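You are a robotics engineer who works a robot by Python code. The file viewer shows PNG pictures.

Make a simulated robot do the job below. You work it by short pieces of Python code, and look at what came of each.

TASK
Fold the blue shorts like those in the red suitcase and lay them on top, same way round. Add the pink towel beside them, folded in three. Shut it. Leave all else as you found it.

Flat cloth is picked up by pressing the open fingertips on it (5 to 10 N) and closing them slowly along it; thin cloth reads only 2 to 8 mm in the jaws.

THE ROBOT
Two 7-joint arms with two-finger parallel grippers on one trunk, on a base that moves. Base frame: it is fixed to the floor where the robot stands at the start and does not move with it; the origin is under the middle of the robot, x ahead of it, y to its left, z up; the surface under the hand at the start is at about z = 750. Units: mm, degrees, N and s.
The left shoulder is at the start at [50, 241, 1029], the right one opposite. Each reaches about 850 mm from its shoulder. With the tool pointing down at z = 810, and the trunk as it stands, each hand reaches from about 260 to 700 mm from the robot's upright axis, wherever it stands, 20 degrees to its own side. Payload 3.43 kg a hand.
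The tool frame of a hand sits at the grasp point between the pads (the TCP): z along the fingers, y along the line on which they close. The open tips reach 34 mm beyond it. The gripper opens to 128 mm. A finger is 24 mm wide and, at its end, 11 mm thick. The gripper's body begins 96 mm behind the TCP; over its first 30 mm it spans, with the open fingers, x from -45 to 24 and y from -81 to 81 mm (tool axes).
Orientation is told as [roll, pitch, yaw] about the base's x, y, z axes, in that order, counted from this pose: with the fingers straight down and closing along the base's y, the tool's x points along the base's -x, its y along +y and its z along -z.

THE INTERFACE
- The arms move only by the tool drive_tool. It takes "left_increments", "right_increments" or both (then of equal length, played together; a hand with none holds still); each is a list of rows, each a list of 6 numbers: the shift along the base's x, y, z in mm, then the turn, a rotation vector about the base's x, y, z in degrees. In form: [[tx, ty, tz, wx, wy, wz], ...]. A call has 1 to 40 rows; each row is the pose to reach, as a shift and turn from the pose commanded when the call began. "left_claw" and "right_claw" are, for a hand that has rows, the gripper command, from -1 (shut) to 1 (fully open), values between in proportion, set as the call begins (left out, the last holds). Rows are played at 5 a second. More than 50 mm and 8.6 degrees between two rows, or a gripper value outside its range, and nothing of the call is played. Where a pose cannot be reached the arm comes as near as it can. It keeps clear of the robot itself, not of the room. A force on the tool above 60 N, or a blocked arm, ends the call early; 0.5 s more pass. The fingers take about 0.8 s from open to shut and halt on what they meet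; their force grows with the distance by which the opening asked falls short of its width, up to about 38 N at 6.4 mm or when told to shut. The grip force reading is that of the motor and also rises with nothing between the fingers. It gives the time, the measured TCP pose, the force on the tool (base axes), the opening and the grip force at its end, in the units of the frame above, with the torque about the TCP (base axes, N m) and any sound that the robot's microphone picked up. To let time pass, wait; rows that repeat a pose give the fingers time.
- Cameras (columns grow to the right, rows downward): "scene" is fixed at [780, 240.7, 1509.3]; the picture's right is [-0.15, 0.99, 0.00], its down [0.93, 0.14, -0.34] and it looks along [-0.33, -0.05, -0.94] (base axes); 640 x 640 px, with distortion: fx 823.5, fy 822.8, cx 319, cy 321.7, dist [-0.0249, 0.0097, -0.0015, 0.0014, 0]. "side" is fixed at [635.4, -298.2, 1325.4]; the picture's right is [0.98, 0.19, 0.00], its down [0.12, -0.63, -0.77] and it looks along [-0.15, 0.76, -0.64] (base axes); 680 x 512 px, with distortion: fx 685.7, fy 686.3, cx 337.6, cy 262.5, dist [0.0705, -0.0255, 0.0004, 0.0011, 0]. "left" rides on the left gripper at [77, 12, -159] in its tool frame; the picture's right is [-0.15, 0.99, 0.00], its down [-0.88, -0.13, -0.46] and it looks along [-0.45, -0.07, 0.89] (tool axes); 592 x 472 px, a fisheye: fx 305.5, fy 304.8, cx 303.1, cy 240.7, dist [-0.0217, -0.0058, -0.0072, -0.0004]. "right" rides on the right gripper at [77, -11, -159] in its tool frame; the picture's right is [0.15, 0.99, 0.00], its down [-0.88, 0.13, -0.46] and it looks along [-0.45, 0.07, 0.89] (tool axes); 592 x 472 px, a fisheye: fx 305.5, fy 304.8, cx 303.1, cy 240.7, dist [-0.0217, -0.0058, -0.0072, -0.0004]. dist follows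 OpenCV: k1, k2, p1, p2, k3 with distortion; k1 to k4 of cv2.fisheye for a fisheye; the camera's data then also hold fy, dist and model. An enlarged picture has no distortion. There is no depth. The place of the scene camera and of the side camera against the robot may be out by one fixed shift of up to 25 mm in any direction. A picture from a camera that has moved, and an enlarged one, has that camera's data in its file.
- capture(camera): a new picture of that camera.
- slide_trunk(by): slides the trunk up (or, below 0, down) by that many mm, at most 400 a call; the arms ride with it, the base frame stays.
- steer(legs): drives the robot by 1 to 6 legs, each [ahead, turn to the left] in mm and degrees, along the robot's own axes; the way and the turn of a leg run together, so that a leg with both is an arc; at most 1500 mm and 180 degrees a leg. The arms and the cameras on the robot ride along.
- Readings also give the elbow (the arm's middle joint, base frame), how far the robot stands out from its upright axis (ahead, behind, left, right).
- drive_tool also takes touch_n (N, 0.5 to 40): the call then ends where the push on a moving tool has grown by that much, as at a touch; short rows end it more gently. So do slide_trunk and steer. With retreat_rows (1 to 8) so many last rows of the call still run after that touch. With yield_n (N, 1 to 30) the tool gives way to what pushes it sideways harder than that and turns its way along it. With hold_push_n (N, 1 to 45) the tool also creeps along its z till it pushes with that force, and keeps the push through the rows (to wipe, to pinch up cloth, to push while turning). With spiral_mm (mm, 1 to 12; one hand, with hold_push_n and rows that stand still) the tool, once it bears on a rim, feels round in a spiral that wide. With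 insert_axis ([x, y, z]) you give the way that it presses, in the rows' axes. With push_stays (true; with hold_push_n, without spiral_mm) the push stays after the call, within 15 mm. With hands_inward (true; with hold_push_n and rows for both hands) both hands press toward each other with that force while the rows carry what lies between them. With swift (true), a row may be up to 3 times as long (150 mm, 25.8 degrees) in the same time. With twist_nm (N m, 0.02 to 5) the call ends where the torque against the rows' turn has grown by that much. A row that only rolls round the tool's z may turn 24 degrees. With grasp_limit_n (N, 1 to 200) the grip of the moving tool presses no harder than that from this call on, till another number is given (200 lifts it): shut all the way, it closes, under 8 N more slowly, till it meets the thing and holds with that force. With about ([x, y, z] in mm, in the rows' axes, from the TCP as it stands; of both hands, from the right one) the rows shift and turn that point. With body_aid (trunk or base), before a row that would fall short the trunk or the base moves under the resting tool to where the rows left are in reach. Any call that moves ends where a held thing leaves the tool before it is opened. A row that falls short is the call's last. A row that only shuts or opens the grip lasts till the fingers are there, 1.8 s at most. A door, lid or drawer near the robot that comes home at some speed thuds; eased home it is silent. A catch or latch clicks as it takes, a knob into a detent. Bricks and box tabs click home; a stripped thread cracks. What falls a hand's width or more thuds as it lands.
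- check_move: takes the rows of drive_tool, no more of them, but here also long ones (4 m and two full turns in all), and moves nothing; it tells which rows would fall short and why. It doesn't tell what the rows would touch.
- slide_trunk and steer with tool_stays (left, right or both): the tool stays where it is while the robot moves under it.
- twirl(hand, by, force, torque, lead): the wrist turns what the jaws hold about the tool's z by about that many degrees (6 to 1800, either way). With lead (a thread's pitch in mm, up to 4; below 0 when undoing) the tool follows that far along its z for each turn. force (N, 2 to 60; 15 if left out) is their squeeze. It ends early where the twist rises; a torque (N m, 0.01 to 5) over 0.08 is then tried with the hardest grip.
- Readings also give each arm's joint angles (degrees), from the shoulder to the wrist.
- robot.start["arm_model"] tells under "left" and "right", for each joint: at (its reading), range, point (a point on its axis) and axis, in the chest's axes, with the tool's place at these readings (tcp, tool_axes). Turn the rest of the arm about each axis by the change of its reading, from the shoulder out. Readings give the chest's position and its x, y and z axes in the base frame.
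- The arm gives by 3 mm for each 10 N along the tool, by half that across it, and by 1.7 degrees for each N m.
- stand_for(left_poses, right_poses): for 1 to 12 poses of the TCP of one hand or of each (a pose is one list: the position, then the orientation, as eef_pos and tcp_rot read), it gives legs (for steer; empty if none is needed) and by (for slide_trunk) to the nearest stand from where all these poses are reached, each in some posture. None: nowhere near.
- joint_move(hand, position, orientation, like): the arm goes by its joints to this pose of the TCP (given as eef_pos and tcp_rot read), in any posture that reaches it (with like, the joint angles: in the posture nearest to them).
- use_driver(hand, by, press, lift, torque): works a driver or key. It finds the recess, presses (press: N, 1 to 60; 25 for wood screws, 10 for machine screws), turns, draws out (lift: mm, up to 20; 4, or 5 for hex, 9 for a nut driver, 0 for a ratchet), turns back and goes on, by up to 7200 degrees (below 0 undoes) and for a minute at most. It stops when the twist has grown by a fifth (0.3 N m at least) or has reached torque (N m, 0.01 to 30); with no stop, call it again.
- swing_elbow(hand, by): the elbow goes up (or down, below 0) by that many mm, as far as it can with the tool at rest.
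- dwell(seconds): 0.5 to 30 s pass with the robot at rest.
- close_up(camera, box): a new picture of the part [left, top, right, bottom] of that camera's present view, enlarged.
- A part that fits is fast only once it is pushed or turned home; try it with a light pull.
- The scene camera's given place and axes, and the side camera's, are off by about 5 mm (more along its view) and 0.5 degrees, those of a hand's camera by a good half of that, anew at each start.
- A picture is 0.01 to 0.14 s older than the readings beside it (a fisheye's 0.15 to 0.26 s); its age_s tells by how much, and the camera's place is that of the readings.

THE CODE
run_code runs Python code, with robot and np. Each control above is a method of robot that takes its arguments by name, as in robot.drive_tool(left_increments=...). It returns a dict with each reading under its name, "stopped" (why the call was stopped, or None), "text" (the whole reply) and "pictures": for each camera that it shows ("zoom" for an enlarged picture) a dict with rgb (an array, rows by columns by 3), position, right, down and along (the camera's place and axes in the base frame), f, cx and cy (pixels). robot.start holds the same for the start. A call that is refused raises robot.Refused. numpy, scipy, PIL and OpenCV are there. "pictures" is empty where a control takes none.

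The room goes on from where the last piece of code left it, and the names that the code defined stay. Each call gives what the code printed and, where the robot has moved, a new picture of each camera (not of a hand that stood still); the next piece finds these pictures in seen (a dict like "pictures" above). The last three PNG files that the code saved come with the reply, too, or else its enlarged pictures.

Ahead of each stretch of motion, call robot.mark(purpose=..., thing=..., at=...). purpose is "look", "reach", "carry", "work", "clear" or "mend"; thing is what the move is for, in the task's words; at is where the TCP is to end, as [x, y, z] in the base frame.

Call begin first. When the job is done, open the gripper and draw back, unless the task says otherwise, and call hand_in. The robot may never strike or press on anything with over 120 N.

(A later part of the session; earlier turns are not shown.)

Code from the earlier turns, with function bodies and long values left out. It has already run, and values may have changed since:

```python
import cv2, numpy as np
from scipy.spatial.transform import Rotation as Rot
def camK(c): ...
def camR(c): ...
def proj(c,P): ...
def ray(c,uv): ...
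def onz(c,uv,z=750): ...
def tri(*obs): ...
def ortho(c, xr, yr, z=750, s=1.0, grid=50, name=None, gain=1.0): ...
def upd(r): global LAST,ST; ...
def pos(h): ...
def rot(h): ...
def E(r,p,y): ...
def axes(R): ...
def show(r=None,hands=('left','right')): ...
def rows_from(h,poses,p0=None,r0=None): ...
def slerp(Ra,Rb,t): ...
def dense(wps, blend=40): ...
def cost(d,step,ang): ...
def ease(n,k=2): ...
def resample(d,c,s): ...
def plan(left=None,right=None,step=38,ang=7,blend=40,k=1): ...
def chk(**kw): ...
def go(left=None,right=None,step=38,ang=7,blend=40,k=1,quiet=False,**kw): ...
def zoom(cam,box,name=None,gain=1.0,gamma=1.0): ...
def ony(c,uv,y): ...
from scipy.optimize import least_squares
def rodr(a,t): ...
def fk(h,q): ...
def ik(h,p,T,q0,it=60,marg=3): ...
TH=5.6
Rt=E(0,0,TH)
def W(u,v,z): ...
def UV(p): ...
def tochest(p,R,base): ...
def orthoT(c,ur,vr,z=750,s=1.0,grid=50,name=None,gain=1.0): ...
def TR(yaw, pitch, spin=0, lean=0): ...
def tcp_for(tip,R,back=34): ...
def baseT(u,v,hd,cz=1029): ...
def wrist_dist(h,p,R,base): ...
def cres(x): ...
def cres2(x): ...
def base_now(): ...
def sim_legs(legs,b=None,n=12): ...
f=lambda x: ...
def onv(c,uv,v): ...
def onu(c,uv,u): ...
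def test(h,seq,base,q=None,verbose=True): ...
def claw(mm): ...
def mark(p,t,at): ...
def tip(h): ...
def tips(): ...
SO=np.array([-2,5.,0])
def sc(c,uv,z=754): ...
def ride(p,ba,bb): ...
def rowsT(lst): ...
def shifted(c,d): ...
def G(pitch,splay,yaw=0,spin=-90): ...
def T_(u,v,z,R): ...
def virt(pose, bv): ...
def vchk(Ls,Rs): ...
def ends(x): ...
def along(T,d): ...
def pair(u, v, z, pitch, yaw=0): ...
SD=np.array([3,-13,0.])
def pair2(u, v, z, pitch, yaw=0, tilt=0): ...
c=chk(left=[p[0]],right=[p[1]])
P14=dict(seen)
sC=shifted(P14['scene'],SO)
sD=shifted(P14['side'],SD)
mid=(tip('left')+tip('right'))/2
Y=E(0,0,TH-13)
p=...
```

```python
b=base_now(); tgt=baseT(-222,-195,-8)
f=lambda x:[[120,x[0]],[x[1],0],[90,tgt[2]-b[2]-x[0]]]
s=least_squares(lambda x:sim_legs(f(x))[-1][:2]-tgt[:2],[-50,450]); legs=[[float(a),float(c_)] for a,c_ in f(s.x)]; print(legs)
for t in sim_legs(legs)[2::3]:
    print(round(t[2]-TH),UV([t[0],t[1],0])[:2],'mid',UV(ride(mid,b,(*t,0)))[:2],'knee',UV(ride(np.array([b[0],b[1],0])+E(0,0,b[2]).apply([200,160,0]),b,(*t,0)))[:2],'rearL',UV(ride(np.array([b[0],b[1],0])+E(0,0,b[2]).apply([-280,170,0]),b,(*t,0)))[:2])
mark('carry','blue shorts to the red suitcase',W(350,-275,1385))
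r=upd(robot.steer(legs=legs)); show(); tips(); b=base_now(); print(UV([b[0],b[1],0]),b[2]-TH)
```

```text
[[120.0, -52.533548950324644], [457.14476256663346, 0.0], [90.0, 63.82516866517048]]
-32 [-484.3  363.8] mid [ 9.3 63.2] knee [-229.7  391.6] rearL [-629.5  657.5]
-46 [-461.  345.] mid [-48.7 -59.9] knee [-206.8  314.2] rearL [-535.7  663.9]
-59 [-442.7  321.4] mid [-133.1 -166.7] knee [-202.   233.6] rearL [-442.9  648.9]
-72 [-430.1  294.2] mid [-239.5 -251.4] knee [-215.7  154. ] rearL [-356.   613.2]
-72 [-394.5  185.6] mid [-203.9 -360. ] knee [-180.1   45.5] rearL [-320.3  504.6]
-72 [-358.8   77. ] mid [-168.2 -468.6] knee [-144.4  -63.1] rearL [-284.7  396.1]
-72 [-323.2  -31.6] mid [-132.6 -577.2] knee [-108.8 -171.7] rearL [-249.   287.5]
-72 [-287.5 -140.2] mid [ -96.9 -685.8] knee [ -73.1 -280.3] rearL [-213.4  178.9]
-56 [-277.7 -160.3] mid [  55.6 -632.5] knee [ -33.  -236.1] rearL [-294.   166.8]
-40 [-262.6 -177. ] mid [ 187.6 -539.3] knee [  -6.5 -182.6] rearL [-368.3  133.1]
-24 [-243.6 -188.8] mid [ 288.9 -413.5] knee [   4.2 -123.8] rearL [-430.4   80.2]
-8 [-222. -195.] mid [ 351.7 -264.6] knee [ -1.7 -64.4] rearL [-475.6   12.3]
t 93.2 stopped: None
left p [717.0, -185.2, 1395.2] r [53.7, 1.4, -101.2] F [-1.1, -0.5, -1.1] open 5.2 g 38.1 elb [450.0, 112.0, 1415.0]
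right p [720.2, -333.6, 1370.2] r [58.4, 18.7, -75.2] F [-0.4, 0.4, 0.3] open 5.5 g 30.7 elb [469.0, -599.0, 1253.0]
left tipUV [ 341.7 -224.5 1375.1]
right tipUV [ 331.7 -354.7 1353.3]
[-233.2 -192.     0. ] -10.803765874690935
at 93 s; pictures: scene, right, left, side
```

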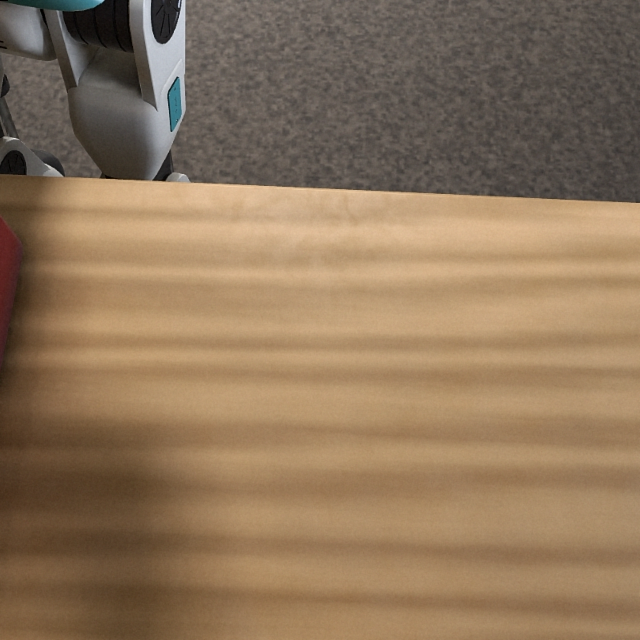

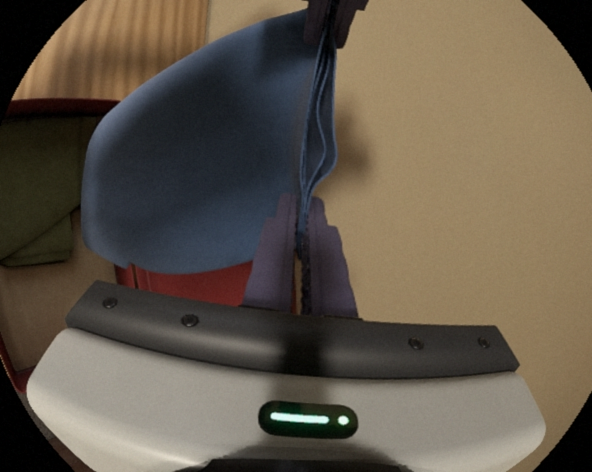

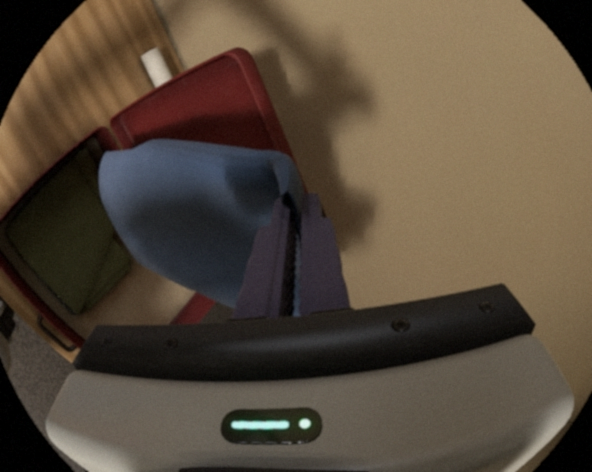

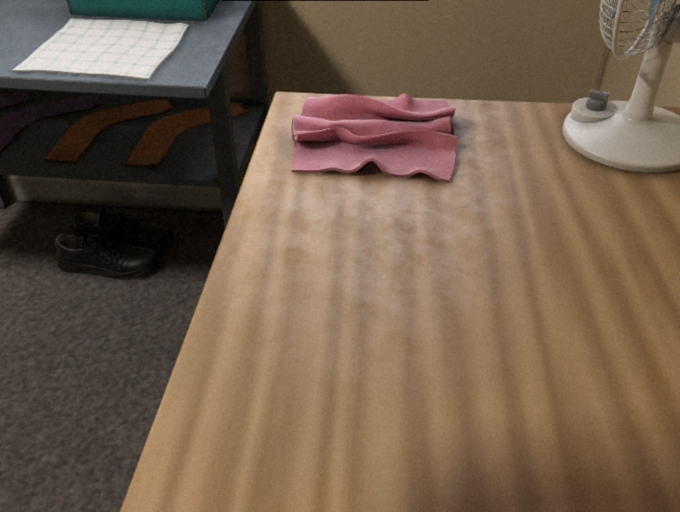

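```python
P15=dict(seen)
zl=zoom('left',[0,110,200,360],'a.png',2.2,0.7)
orthoT(zl,(50,480),(-700,-60),z=777,s=1.4,name='b.png',gain=3,grid=50)
orthoT(P15['right'],(50,480),(-700,-60),z=777,s=1.4,name='c.png',gain=3,grid=50)
ZP=778; VM=-243; LEN=447
def layp(uh,a,beta,pitch,back=0,dz=0):
    # hem at uh, length a laid at the grips' middle line, bend line skewed by beta
    ub=uh-a; ug=uh-LEN; d=(ub-ug)*np.cos(np.radians(beta))
    fu=ug+d*np.cos(np.radians(beta)); fv=VM-d*np.sin(np.radians(beta))
    off=25*np.sin(np.radians(pitch))/np.sin(np.radians(55))
    return pair2(fu-off-back,fv,ZP+d+5+dz,pitch,-beta,-beta)
def tp(p): return [UV(x[0]+axes(x[1])[:,2]*34).round().tolist() for x in p]
path=[layp(395,-65,10,42),layp(395,-20,10,38),layp(360,30,9,32,back=35,dz=-8),layp(335,100,5,24,back=25),layp(330,190,0,15)]
for p in path: print(tp(p))
test('left',[p[0] for p in path],b); test('right',[p[1] for p in path],b)
print(vchk([p[0] for p in path],[p[1] for p in path]))
```

```text
[[435.0, -266.0, 1299.0], [413.0, -395.0, 1276.0]]
[[393.0, -259.0, 1254.0], [371.0, -387.0, 1231.0]]
[[279.0, -243.0, 1197.0], [258.0, -372.0, 1177.0]]
[[201.0, -207.0, 1134.0], [189.0, -339.0, 1123.0]]
[[132.0, -177.0, 1040.0], [132.0, -309.0, 1040.0]]
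left [ 415. -258. 1324.] err 0.0 [124.  11. -90.  56.  90. -80. -52.] elbow [ 120.   27. 1376.] wristC [496.  85. 297.]
left [ 374. -251. 1281.] err 0.1 [123.  17. -91.  71.  91. -82. -42.] elbow [ 124.   60. 1369.] wristC [467.  83. 264.]
left [ 262. -236. 1226.] err 0.0 [124.  26. -90.  99.  95. -85. -20.] elbow [ 117.  106. 1367.] wristC [373.  76. 222.]
left [ 188. -200. 1165.] err 0.0 [122.  34. -89. 118.  99. -84.  -3.] elbow [ 113.  149. 1347.] wristC [319. 104. 173.]
left [ 124. -168. 1072.] err 0.0 [115.  43. -94. 137.  94. -75.  14.] elbow [ 112.  190. 1303.] wristC [277. 139.  87.]
right [ 389. -404. 1298.] err 0.1 [  94.   20.  -45.   72. -115.   88.  -50.] elbow [  42. -584. 1242.] wristC [ 500. -187.  248.]
right [ 349. -397. 1255.] err 0.1 [  88.   25.  -44.   85. -113.   91.  -43.] elbow [  32. -607. 1210.] wristC [ 472. -190.  215.]
right [ 239. -383. 1202.] err 0.0 [  79.   33.  -40.  111. -105.   99.  -28.] elbow [   1. -644. 1171.] wristC [ 383. -197.  177.]
right [ 175. -350. 1152.] err 0.1 [ 76.  32. -42. 120. -99. 104. -21.] elbow [   3. -638. 1154.] wristC [ 347. -170.  148.]
right [ 124. -319. 1072.] err 0.3 [ 70.  29. -49. 126. -99. 106. -17.] elbow [   5. -624. 1120.] wristC [ 329. -132.   86.]
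every row is in reach
at 97 s; pictures: scene, side, a.png, b.png, c.png
```

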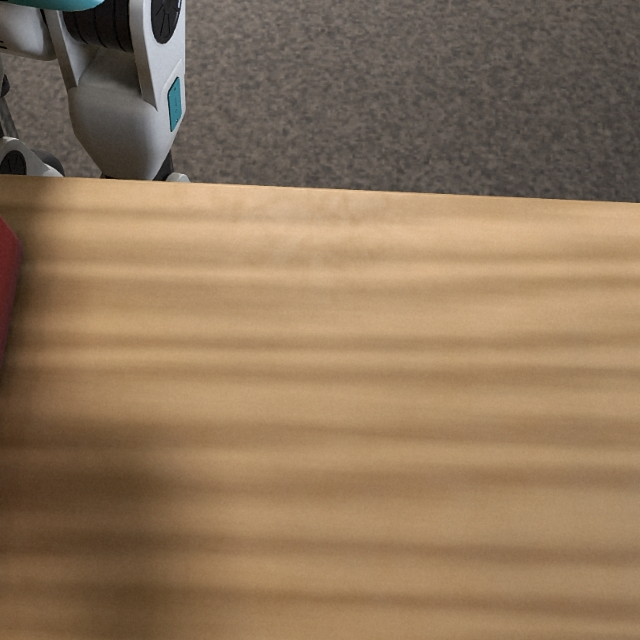

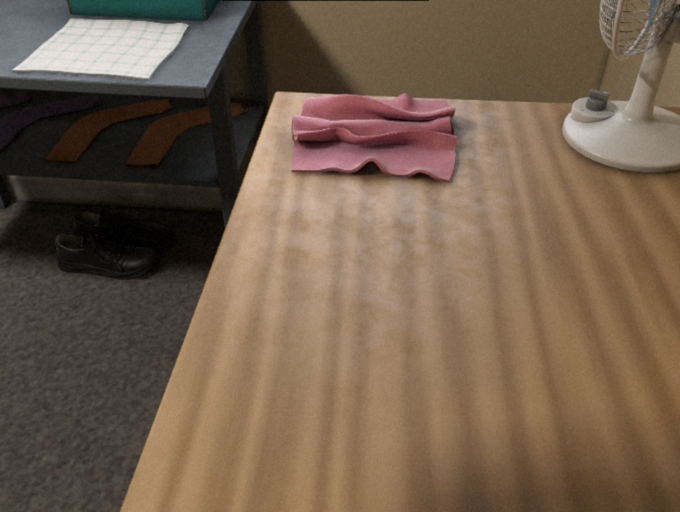

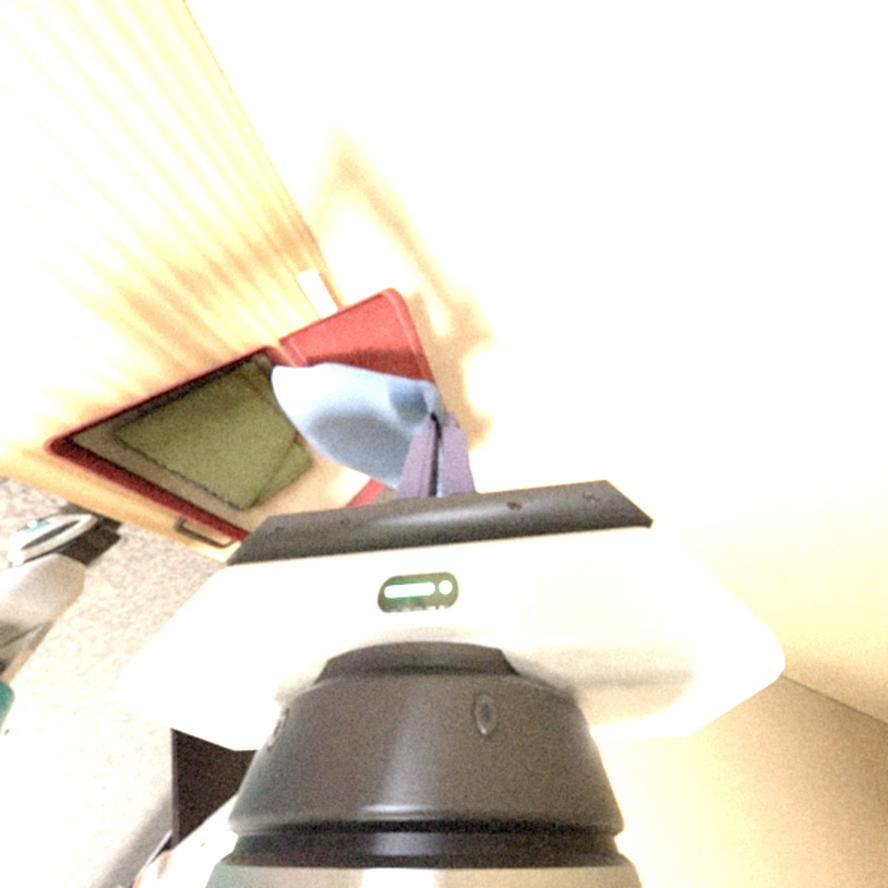

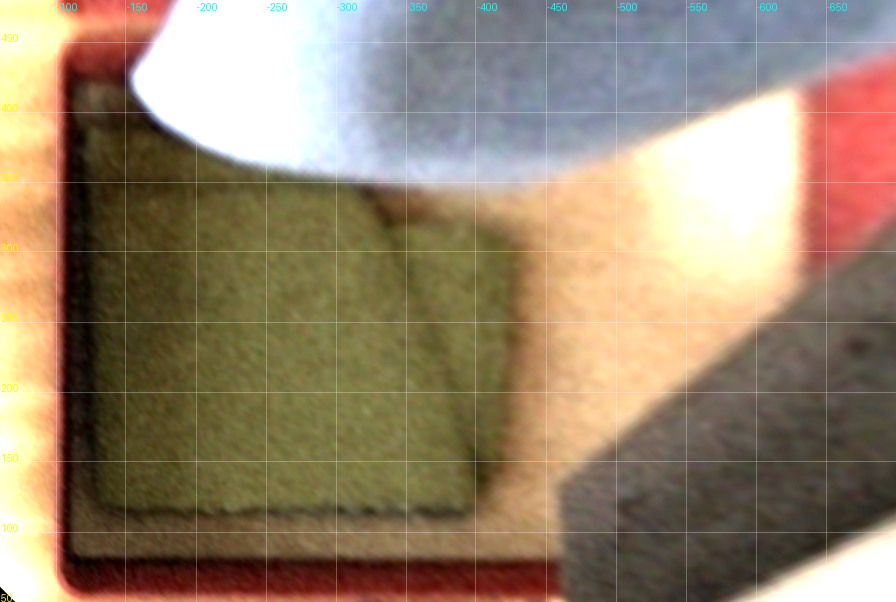

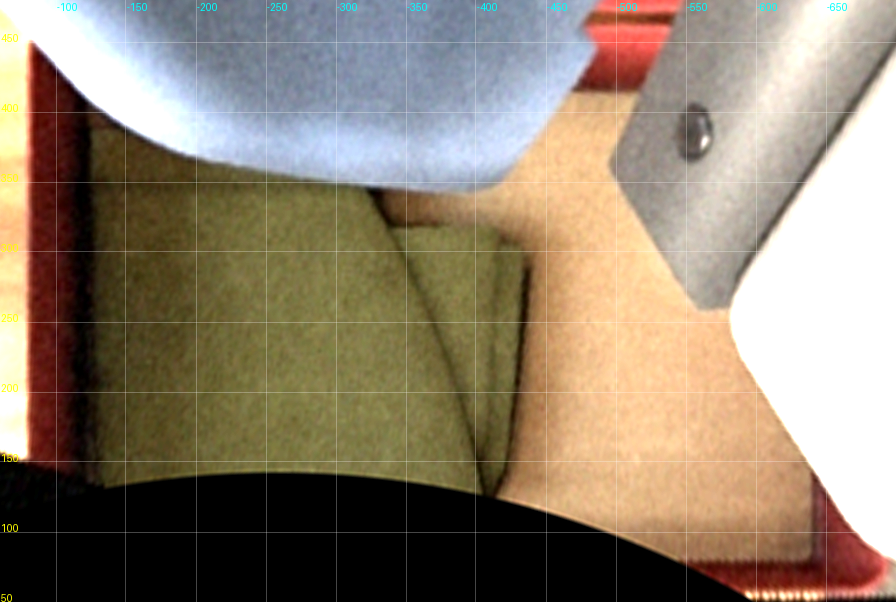

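```python
VM=-237
p1=layp(355,-28,9,40); p0=tuple((p+Rt.apply([-14,0,42]),R) for p,R in layp(355,-28,9,46))
path=[p0,p1,layp(355,15,8,34,back=45,dz=-6),layp(330,60,6,26,back=70,dz=-18)]
for p in path: print(tp(p))
c=chk(left=[p[0] for p in path],right=[p[1] for p in path],step=18)
if 'every row' in c['text']:
    mark('carry','lay the legs of the blue shorts on the pattern',path[-1][0][0])
    go(left=[p[0] for p in path],right=[p[1] for p in path],step=16,blend=25,k=2); tips()
```

```text
[[346.0, -246.0, 1305.0], [325.0, -375.0, 1284.0]]
[[362.0, -246.0, 1263.0], [342.0, -375.0, 1242.0]]
[[279.0, -232.0, 1214.0], [260.0, -362.0, 1196.0]]
[[189.0, -212.0, 1157.0], [176.0, -343.0, 1143.0]]
every row is in reach
t 103.7 stopped: None
left p [575.2, -186.8, 1187.5] r [26.3, -7.4, -96.9] F [-0.6, -0.3, -0.3] open 5.2 g 38.1 elb [473.0, 152.0, 1364.0]
right p [574.7, -336.2, 1171.4] r [27.6, 20.3, -82.9] F [0.4, 0.5, 0.0] open 5.5 g 31.0 elb [432.0, -660.0, 1190.0]
left tipUV [ 187.9 -211.9 1157.3]
right tipUV [ 174.4 -342.5 1143.1]
at 104 s; pictures: scene, right, left, side
```

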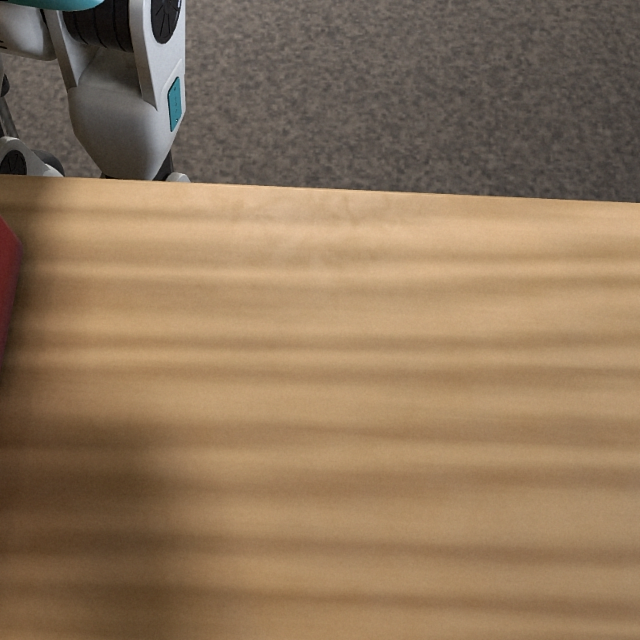

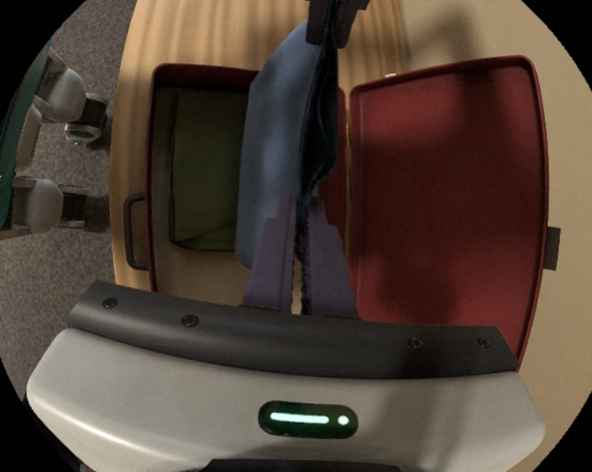

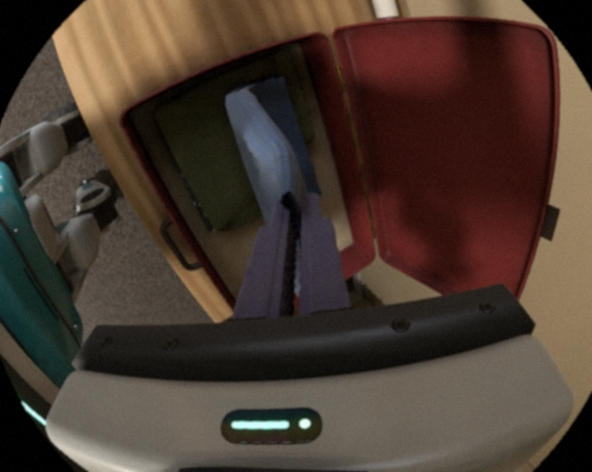

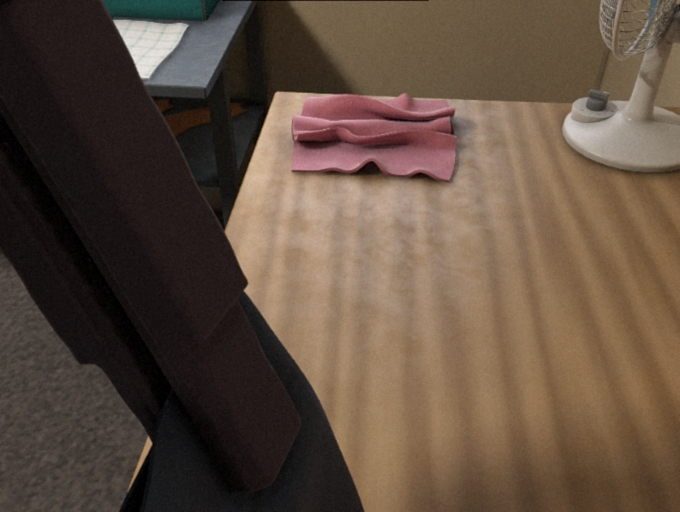

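```python
P16=dict(seen)
zl=zoom('left',[170,40,360,230],'a.png',2.6,0.65)
orthoT(zl,(100,450),(-480,-80),z=782,s=2.2,name='b.png',gain=4,grid=20)
zr=zoom('right',[160,50,380,290],'c.png',2.6,0.65)
```

```text
at 104 s; pictures: a.png, b.png, c.png
```

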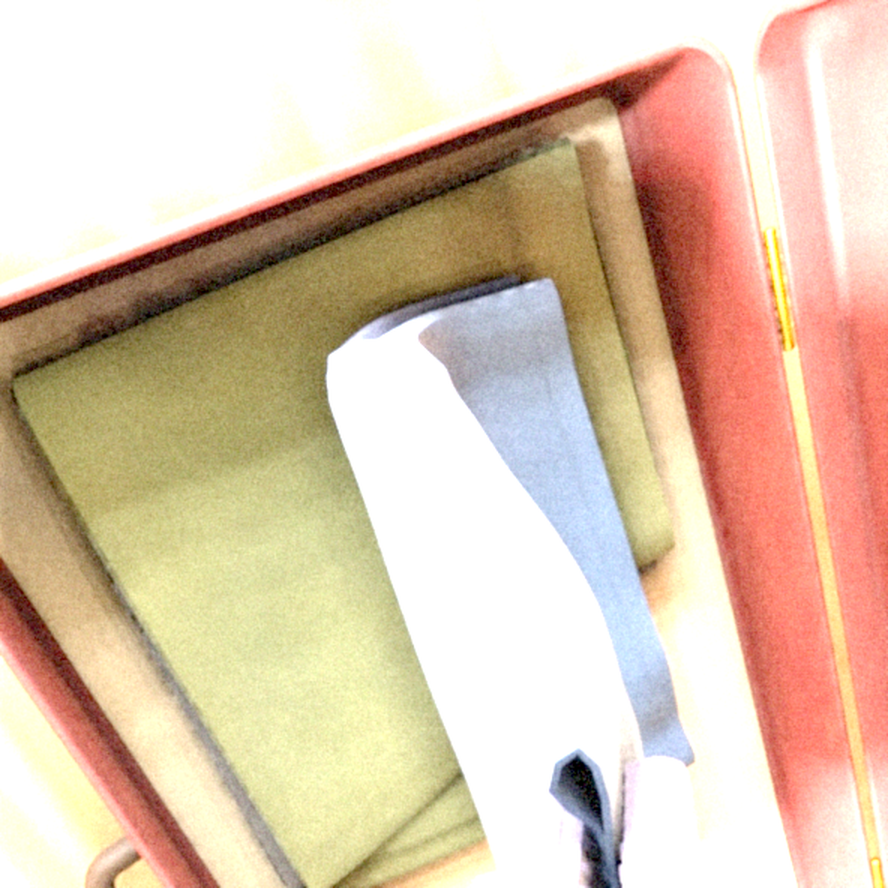

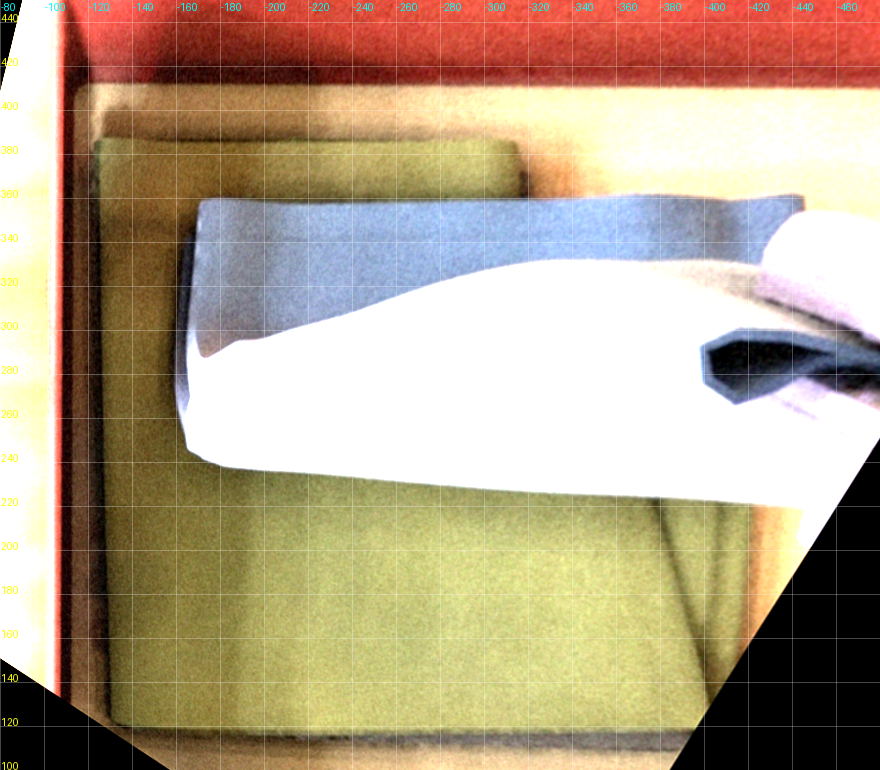

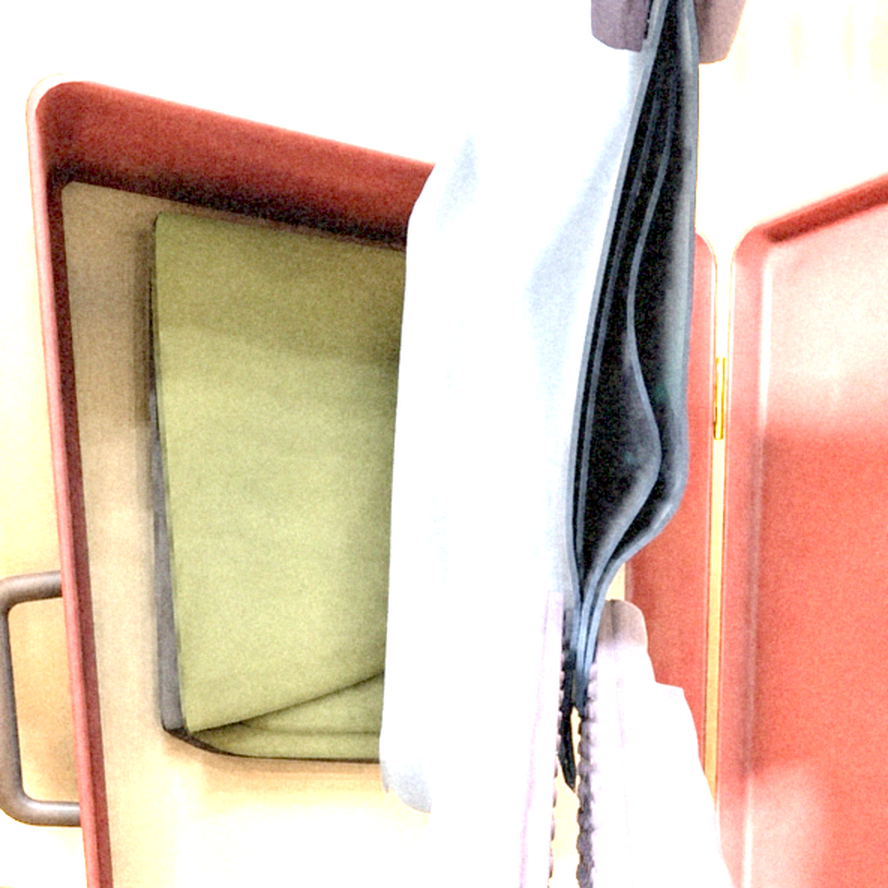

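```python
p=pair2(122,-248,1130,14,-4,-4); print(tp(p))
test('left',[p[0]],b); test('right',[p[1]],b)
c=chk(left=[p[0]],right=[p[1]])
if 'every row' in c['text']:
    go(left=[p[0]],right=[p[1]],step=12,ang=3,k=2); tips()
    zl=zoom('left',[220,40,410,230],'a.png',1.5,0.65)
    orthoT(zl,(100,450),(-480,-80),z=782,s=2.2,name='b.png',gain=3,grid=20)
```

```text
[[127.0, -182.0, 1135.0], [117.0, -314.0, 1125.0]]
left [ 119. -175. 1167.] err 0.1 [124.  38. -85. 124. 112. -86.   3.] elbow [ 101.  170. 1349.] wristC [283. 121. 187.]
right [ 109. -325. 1156.] err 0.1 [ 85.  33. -48. 123. -83. 104.  -9.] elbow [   6. -641. 1195.] wristC [ 316. -153.  167.]
every row is in reach
t 106.4 stopped: None
left p [517.7, -162.5, 1166.8] r [14.0, -10.8, -92.0] F [-0.7, -0.8, -1.4] open 5.2 g 38.3 elb [467.0, 180.0, 1347.0]
right p [521.7, -312.5, 1156.6] r [15.0, 19.7, -84.3] F [-0.4, -0.6, -0.9] open 5.5 g 30.2 elb [444.0, -646.0, 1207.0]
left tipUV [ 126.5 -182.2 1134.4]
right tipUV [ 117.3 -313.6 1125.7]
at 107 s; pictures: scene, right, left, side, a.png, b.png
```

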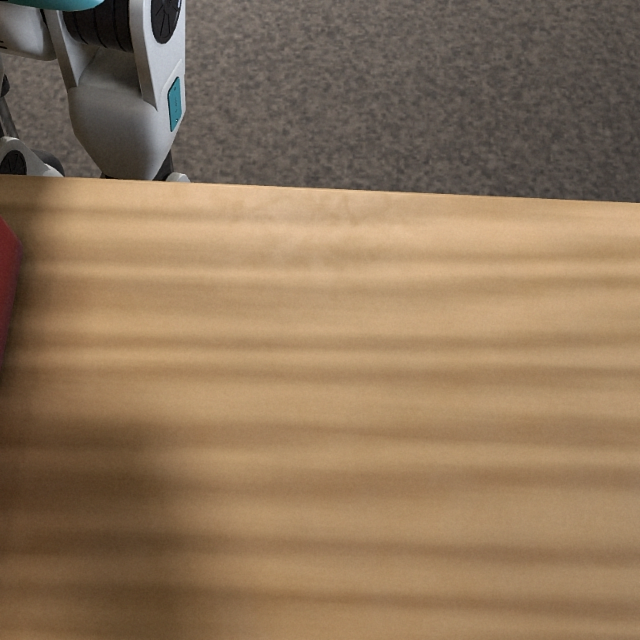

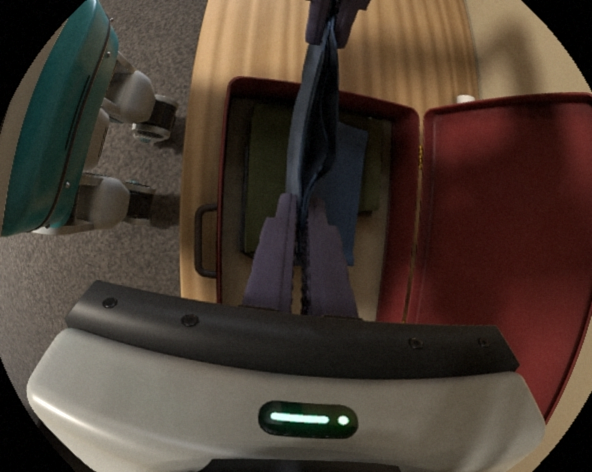

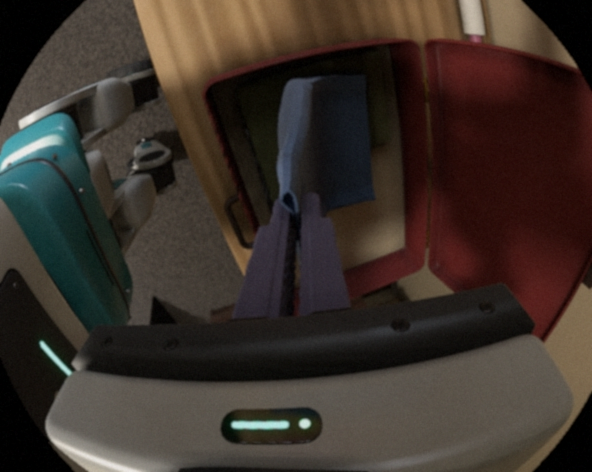

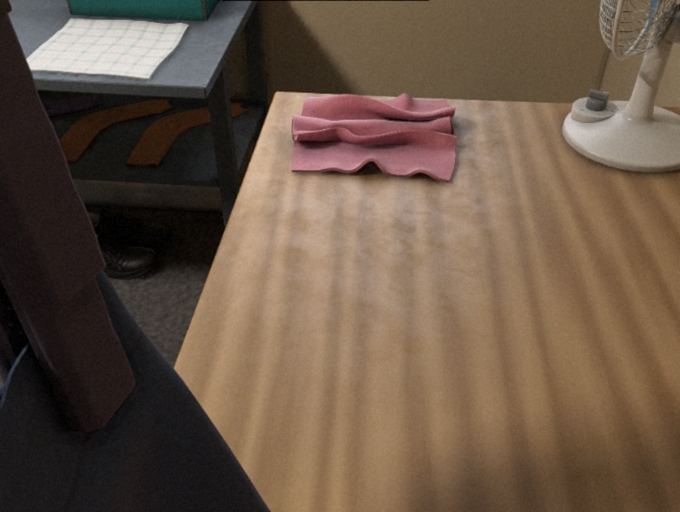

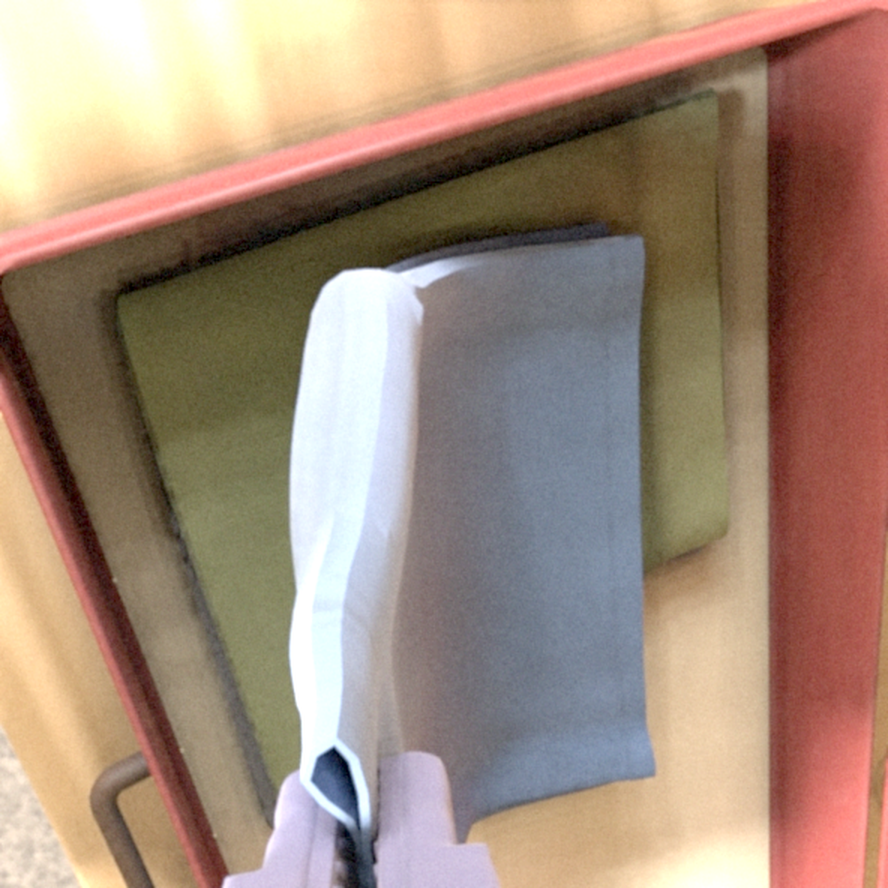

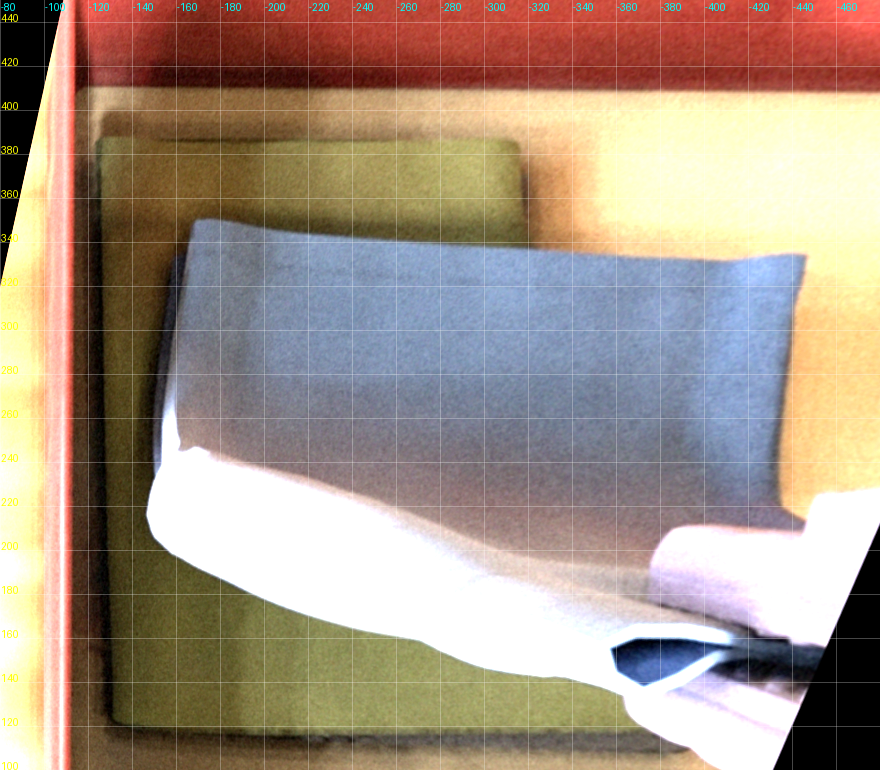

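```python
path=[pair2(106,-238,1078,12,0,-1.5),pair2(118,-236,1018,11,0,0),pair2(165,-237,962,9,0,0),pair2(250,-238,884,6,0,0)]
fin=pair2(349,-238,808,2,0,0)
test('left',[p[0] for p in path+[fin]],b); test('right',[p[1] for p in path+[fin]],b)
c=chk(left=[p[0] for p in path+[fin]],right=[p[1] for p in path+[fin]])
if 'every row' in c['text']:
    mark('work','fold the waist of the blue shorts over the legs',fin[0][0])
    go(left=[p[0] for p in path],right=[p[1] for p in path],step=17,blend=25,k=2); tips()
    zl=zoom('left',[130,60,430,300],'a.png',1.6,0.65)
    zr=zoom('right',[100,20,450,320],'b.png',1.6,0.65)
```

```text
left [  99. -164. 1112.] err 0.1 [120.  42. -88. 134. 106. -80.  13.] elbow [ 104.  187. 1325.] wristC [264. 135. 132.]
left [ 112. -161. 1050.] err 0.2 [112.  45. -95. 138.  94. -73.  13.] elbow [ 112.  197. 1290.] wristC [279. 147.  69.]
left [ 160. -162.  994.] err 0.0 [ 104.   46. -102.  129.   86.  -68.    5.] elbow [ 121.  198. 1256.] wristC [334. 156.  15.]
left [ 247. -163.  917.] err 0.1 [  94.   42. -106.  108.   86.  -60.  -13.] elbow [ 137.  177. 1214.] wristC [431. 174. -62.]
left [ 348. -163.  841.] err 0.1 [  83.   30. -104.   72.   98.  -58.  -39.] elbow [ 158.  117. 1165.] wristC [ 546.  196. -136.]
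right [  99. -314. 1108.] err 0.1 [ 83.  34. -56. 126. -85.  99. -11.] elbow [   2. -644. 1183.] wristC [ 317. -136.  123.]
right [ 112. -312. 1050.] err 0.1 [ 77.  34. -61. 126. -94.  95. -14.] elbow [  -2. -643. 1153.] wristC [ 331. -125.   68.]
right [ 160. -313.  994.] err 0.0 [  71.   32.  -66.  116. -101.   90.  -24.] elbow [  -2. -634. 1125.] wristC [ 386. -115.   13.]
right [ 247. -314.  917.] err 0.1 [  68.   24.  -71.   90. -105.   83.  -41.] elbow [  18. -595. 1101.] wristC [483. -98. -63.]
right [ 348. -314.  841.] err 0.2 [  70.    2.  -72.   39. -102.   77.  -68.] elbow [  61. -485. 1103.] wristC [ 598.  -76. -137.]
every row is in reach
t 111.6 stopped: None
left p [642.7, -138.1, 916.9] r [6.2, -14.5, -86.2] F [-0.3, -0.5, -0.4] open 5.2 g 37.7 elb [502.0, 189.0, 1215.0]
right p [657.6, -287.6, 916.6] r [6.0, 15.5, -82.9] F [0.8, -0.7, -0.8] open 5.5 g 30.6 elb [459.0, -589.0, 1103.0]
left tipUV [ 249.4 -171.5  884.2]
right tipUV [ 249.5 -304.   884. ]
at 112 s; pictures: scene, right, left, side, a.png, b.png
```

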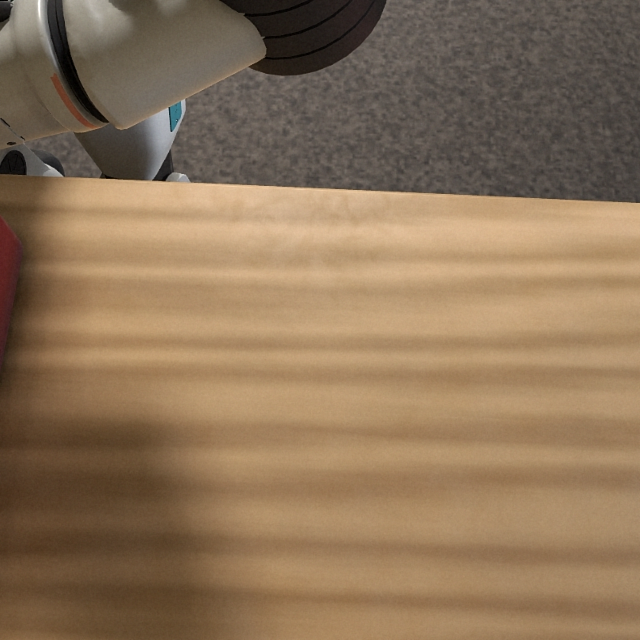

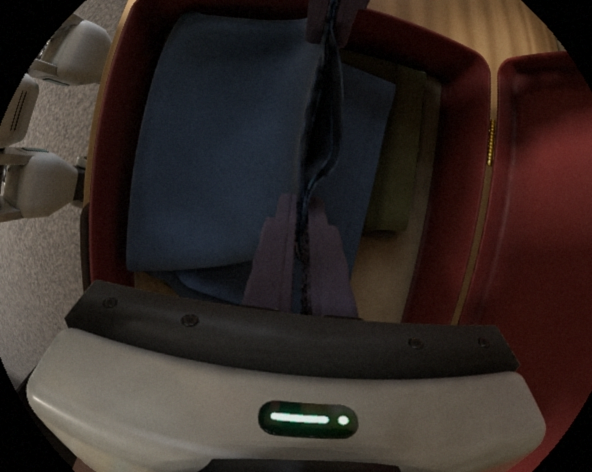

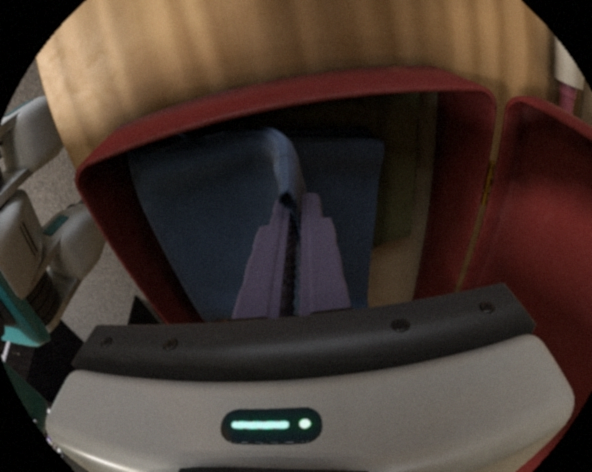

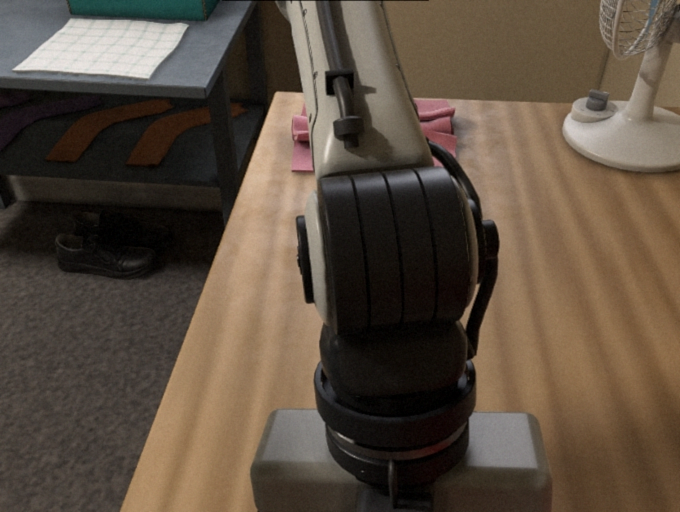

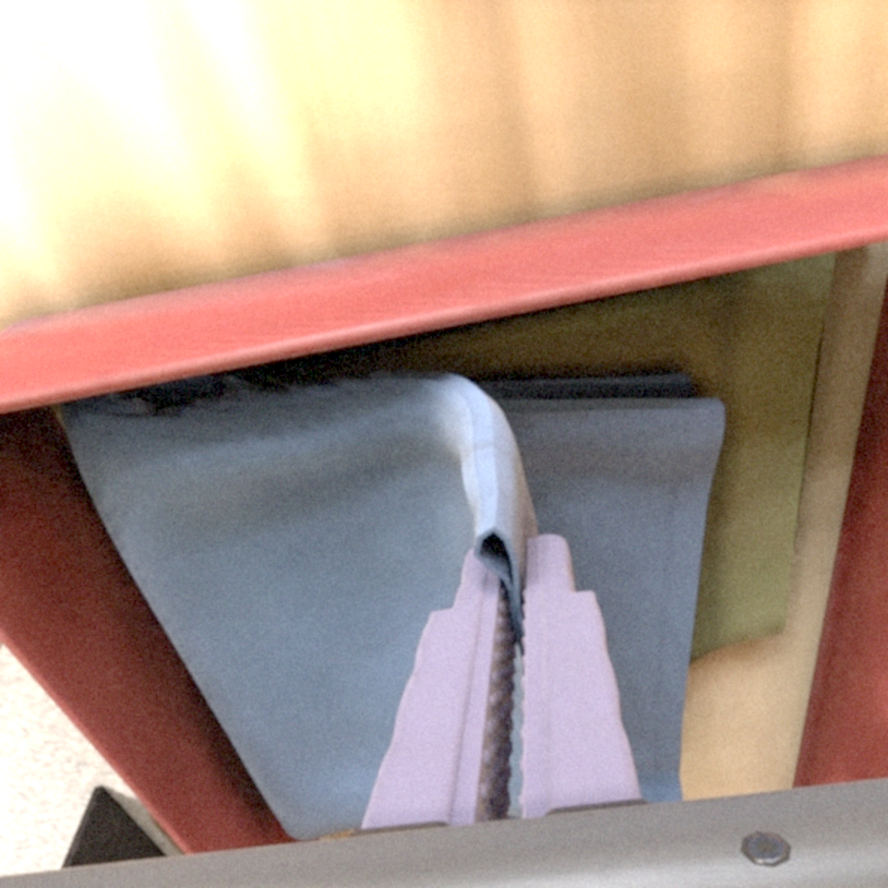

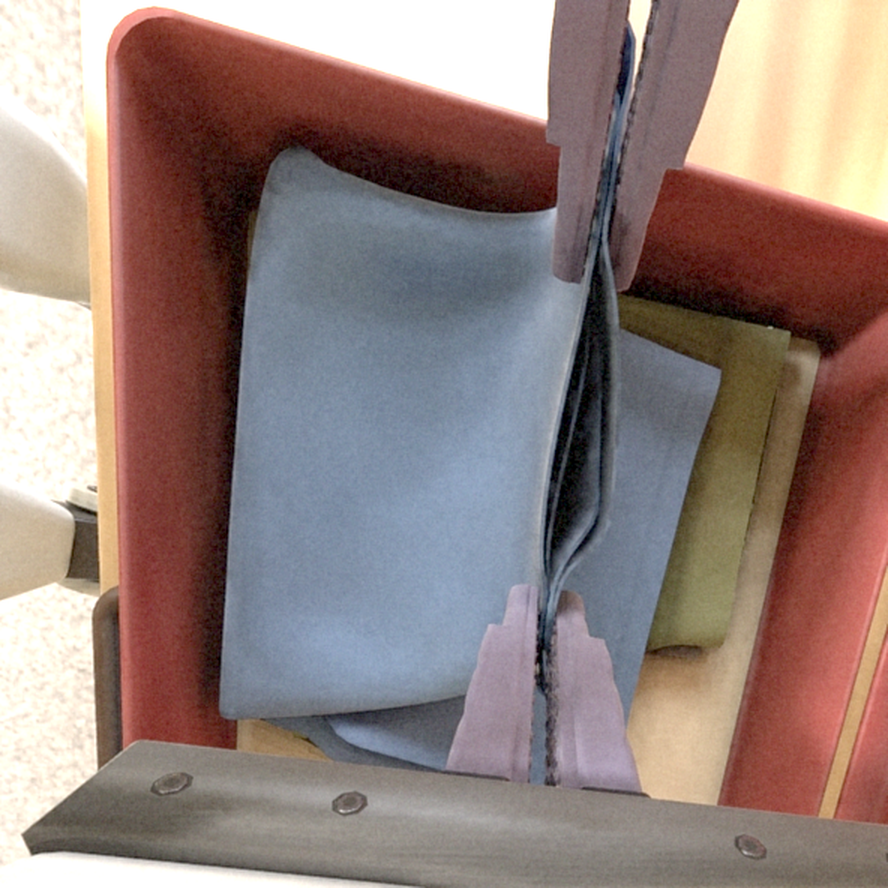

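```python
P17=dict(seen)
for z in (790,805):
    print(z,UV(onz(zr,np.array([[275,165],[240,400],[222,712],[718,372],[785,335]])/1.5,z)).round().tolist(), UV(onz(zl,np.array([[62,415],[180,650],[290,835],[722,405]])/1.5,z)).round().tolist())
fin=pair2(345,-238,812,2,0,0)
go(left=[fin[0]],right=[fin[1]],step=14,k=2); tips()
zl=zoom('left',[130,60,430,300],'a.png',1.6,0.65)
zr=zoom('right',[60,0,450,320],'b.png',1.6,0.65)
```

```text
790 [[103.0, -114.0, 790.0], [89.0, -222.0, 790.0], [83.0, -392.0, 790.0], [343.0, -161.0, 790.0], [379.0, -134.0, 790.0]] [[100.0, -127.0, 790.0], [88.0, -239.0, 790.0], [82.0, -392.0, 790.0], [343.0, -173.0, 790.0]]
805 [[109.0, -123.0, 805.0], [96.0, -225.0, 805.0], [89.0, -386.0, 805.0], [337.0, -167.0, 805.0], [371.0, -142.0, 805.0]] [[108.0, -123.0, 805.0], [97.0, -228.0, 805.0], [92.0, -372.0, 805.0], [338.0, -166.0, 805.0]]
t 115.1 stopped: None
left p [740.6, -128.5, 844.7] r [2.1, -15.1, -84.9] F [-2.0, -1.8, 1.6] open 5.2 g 38.0 elb [526.0, 136.0, 1165.0]
right p [755.4, -278.6, 844.2] r [2.2, 16.4, -83.9] F [-0.6, 0.5, -0.4] open 5.5 g 30.5 elb [488.0, -484.0, 1104.0]
left tipUV [ 345.5 -171.7  811.9]
right tipUV [ 345.7 -304.1  811.6]
at 115 s; pictures: scene, right, left, side, a.png, b.png
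```

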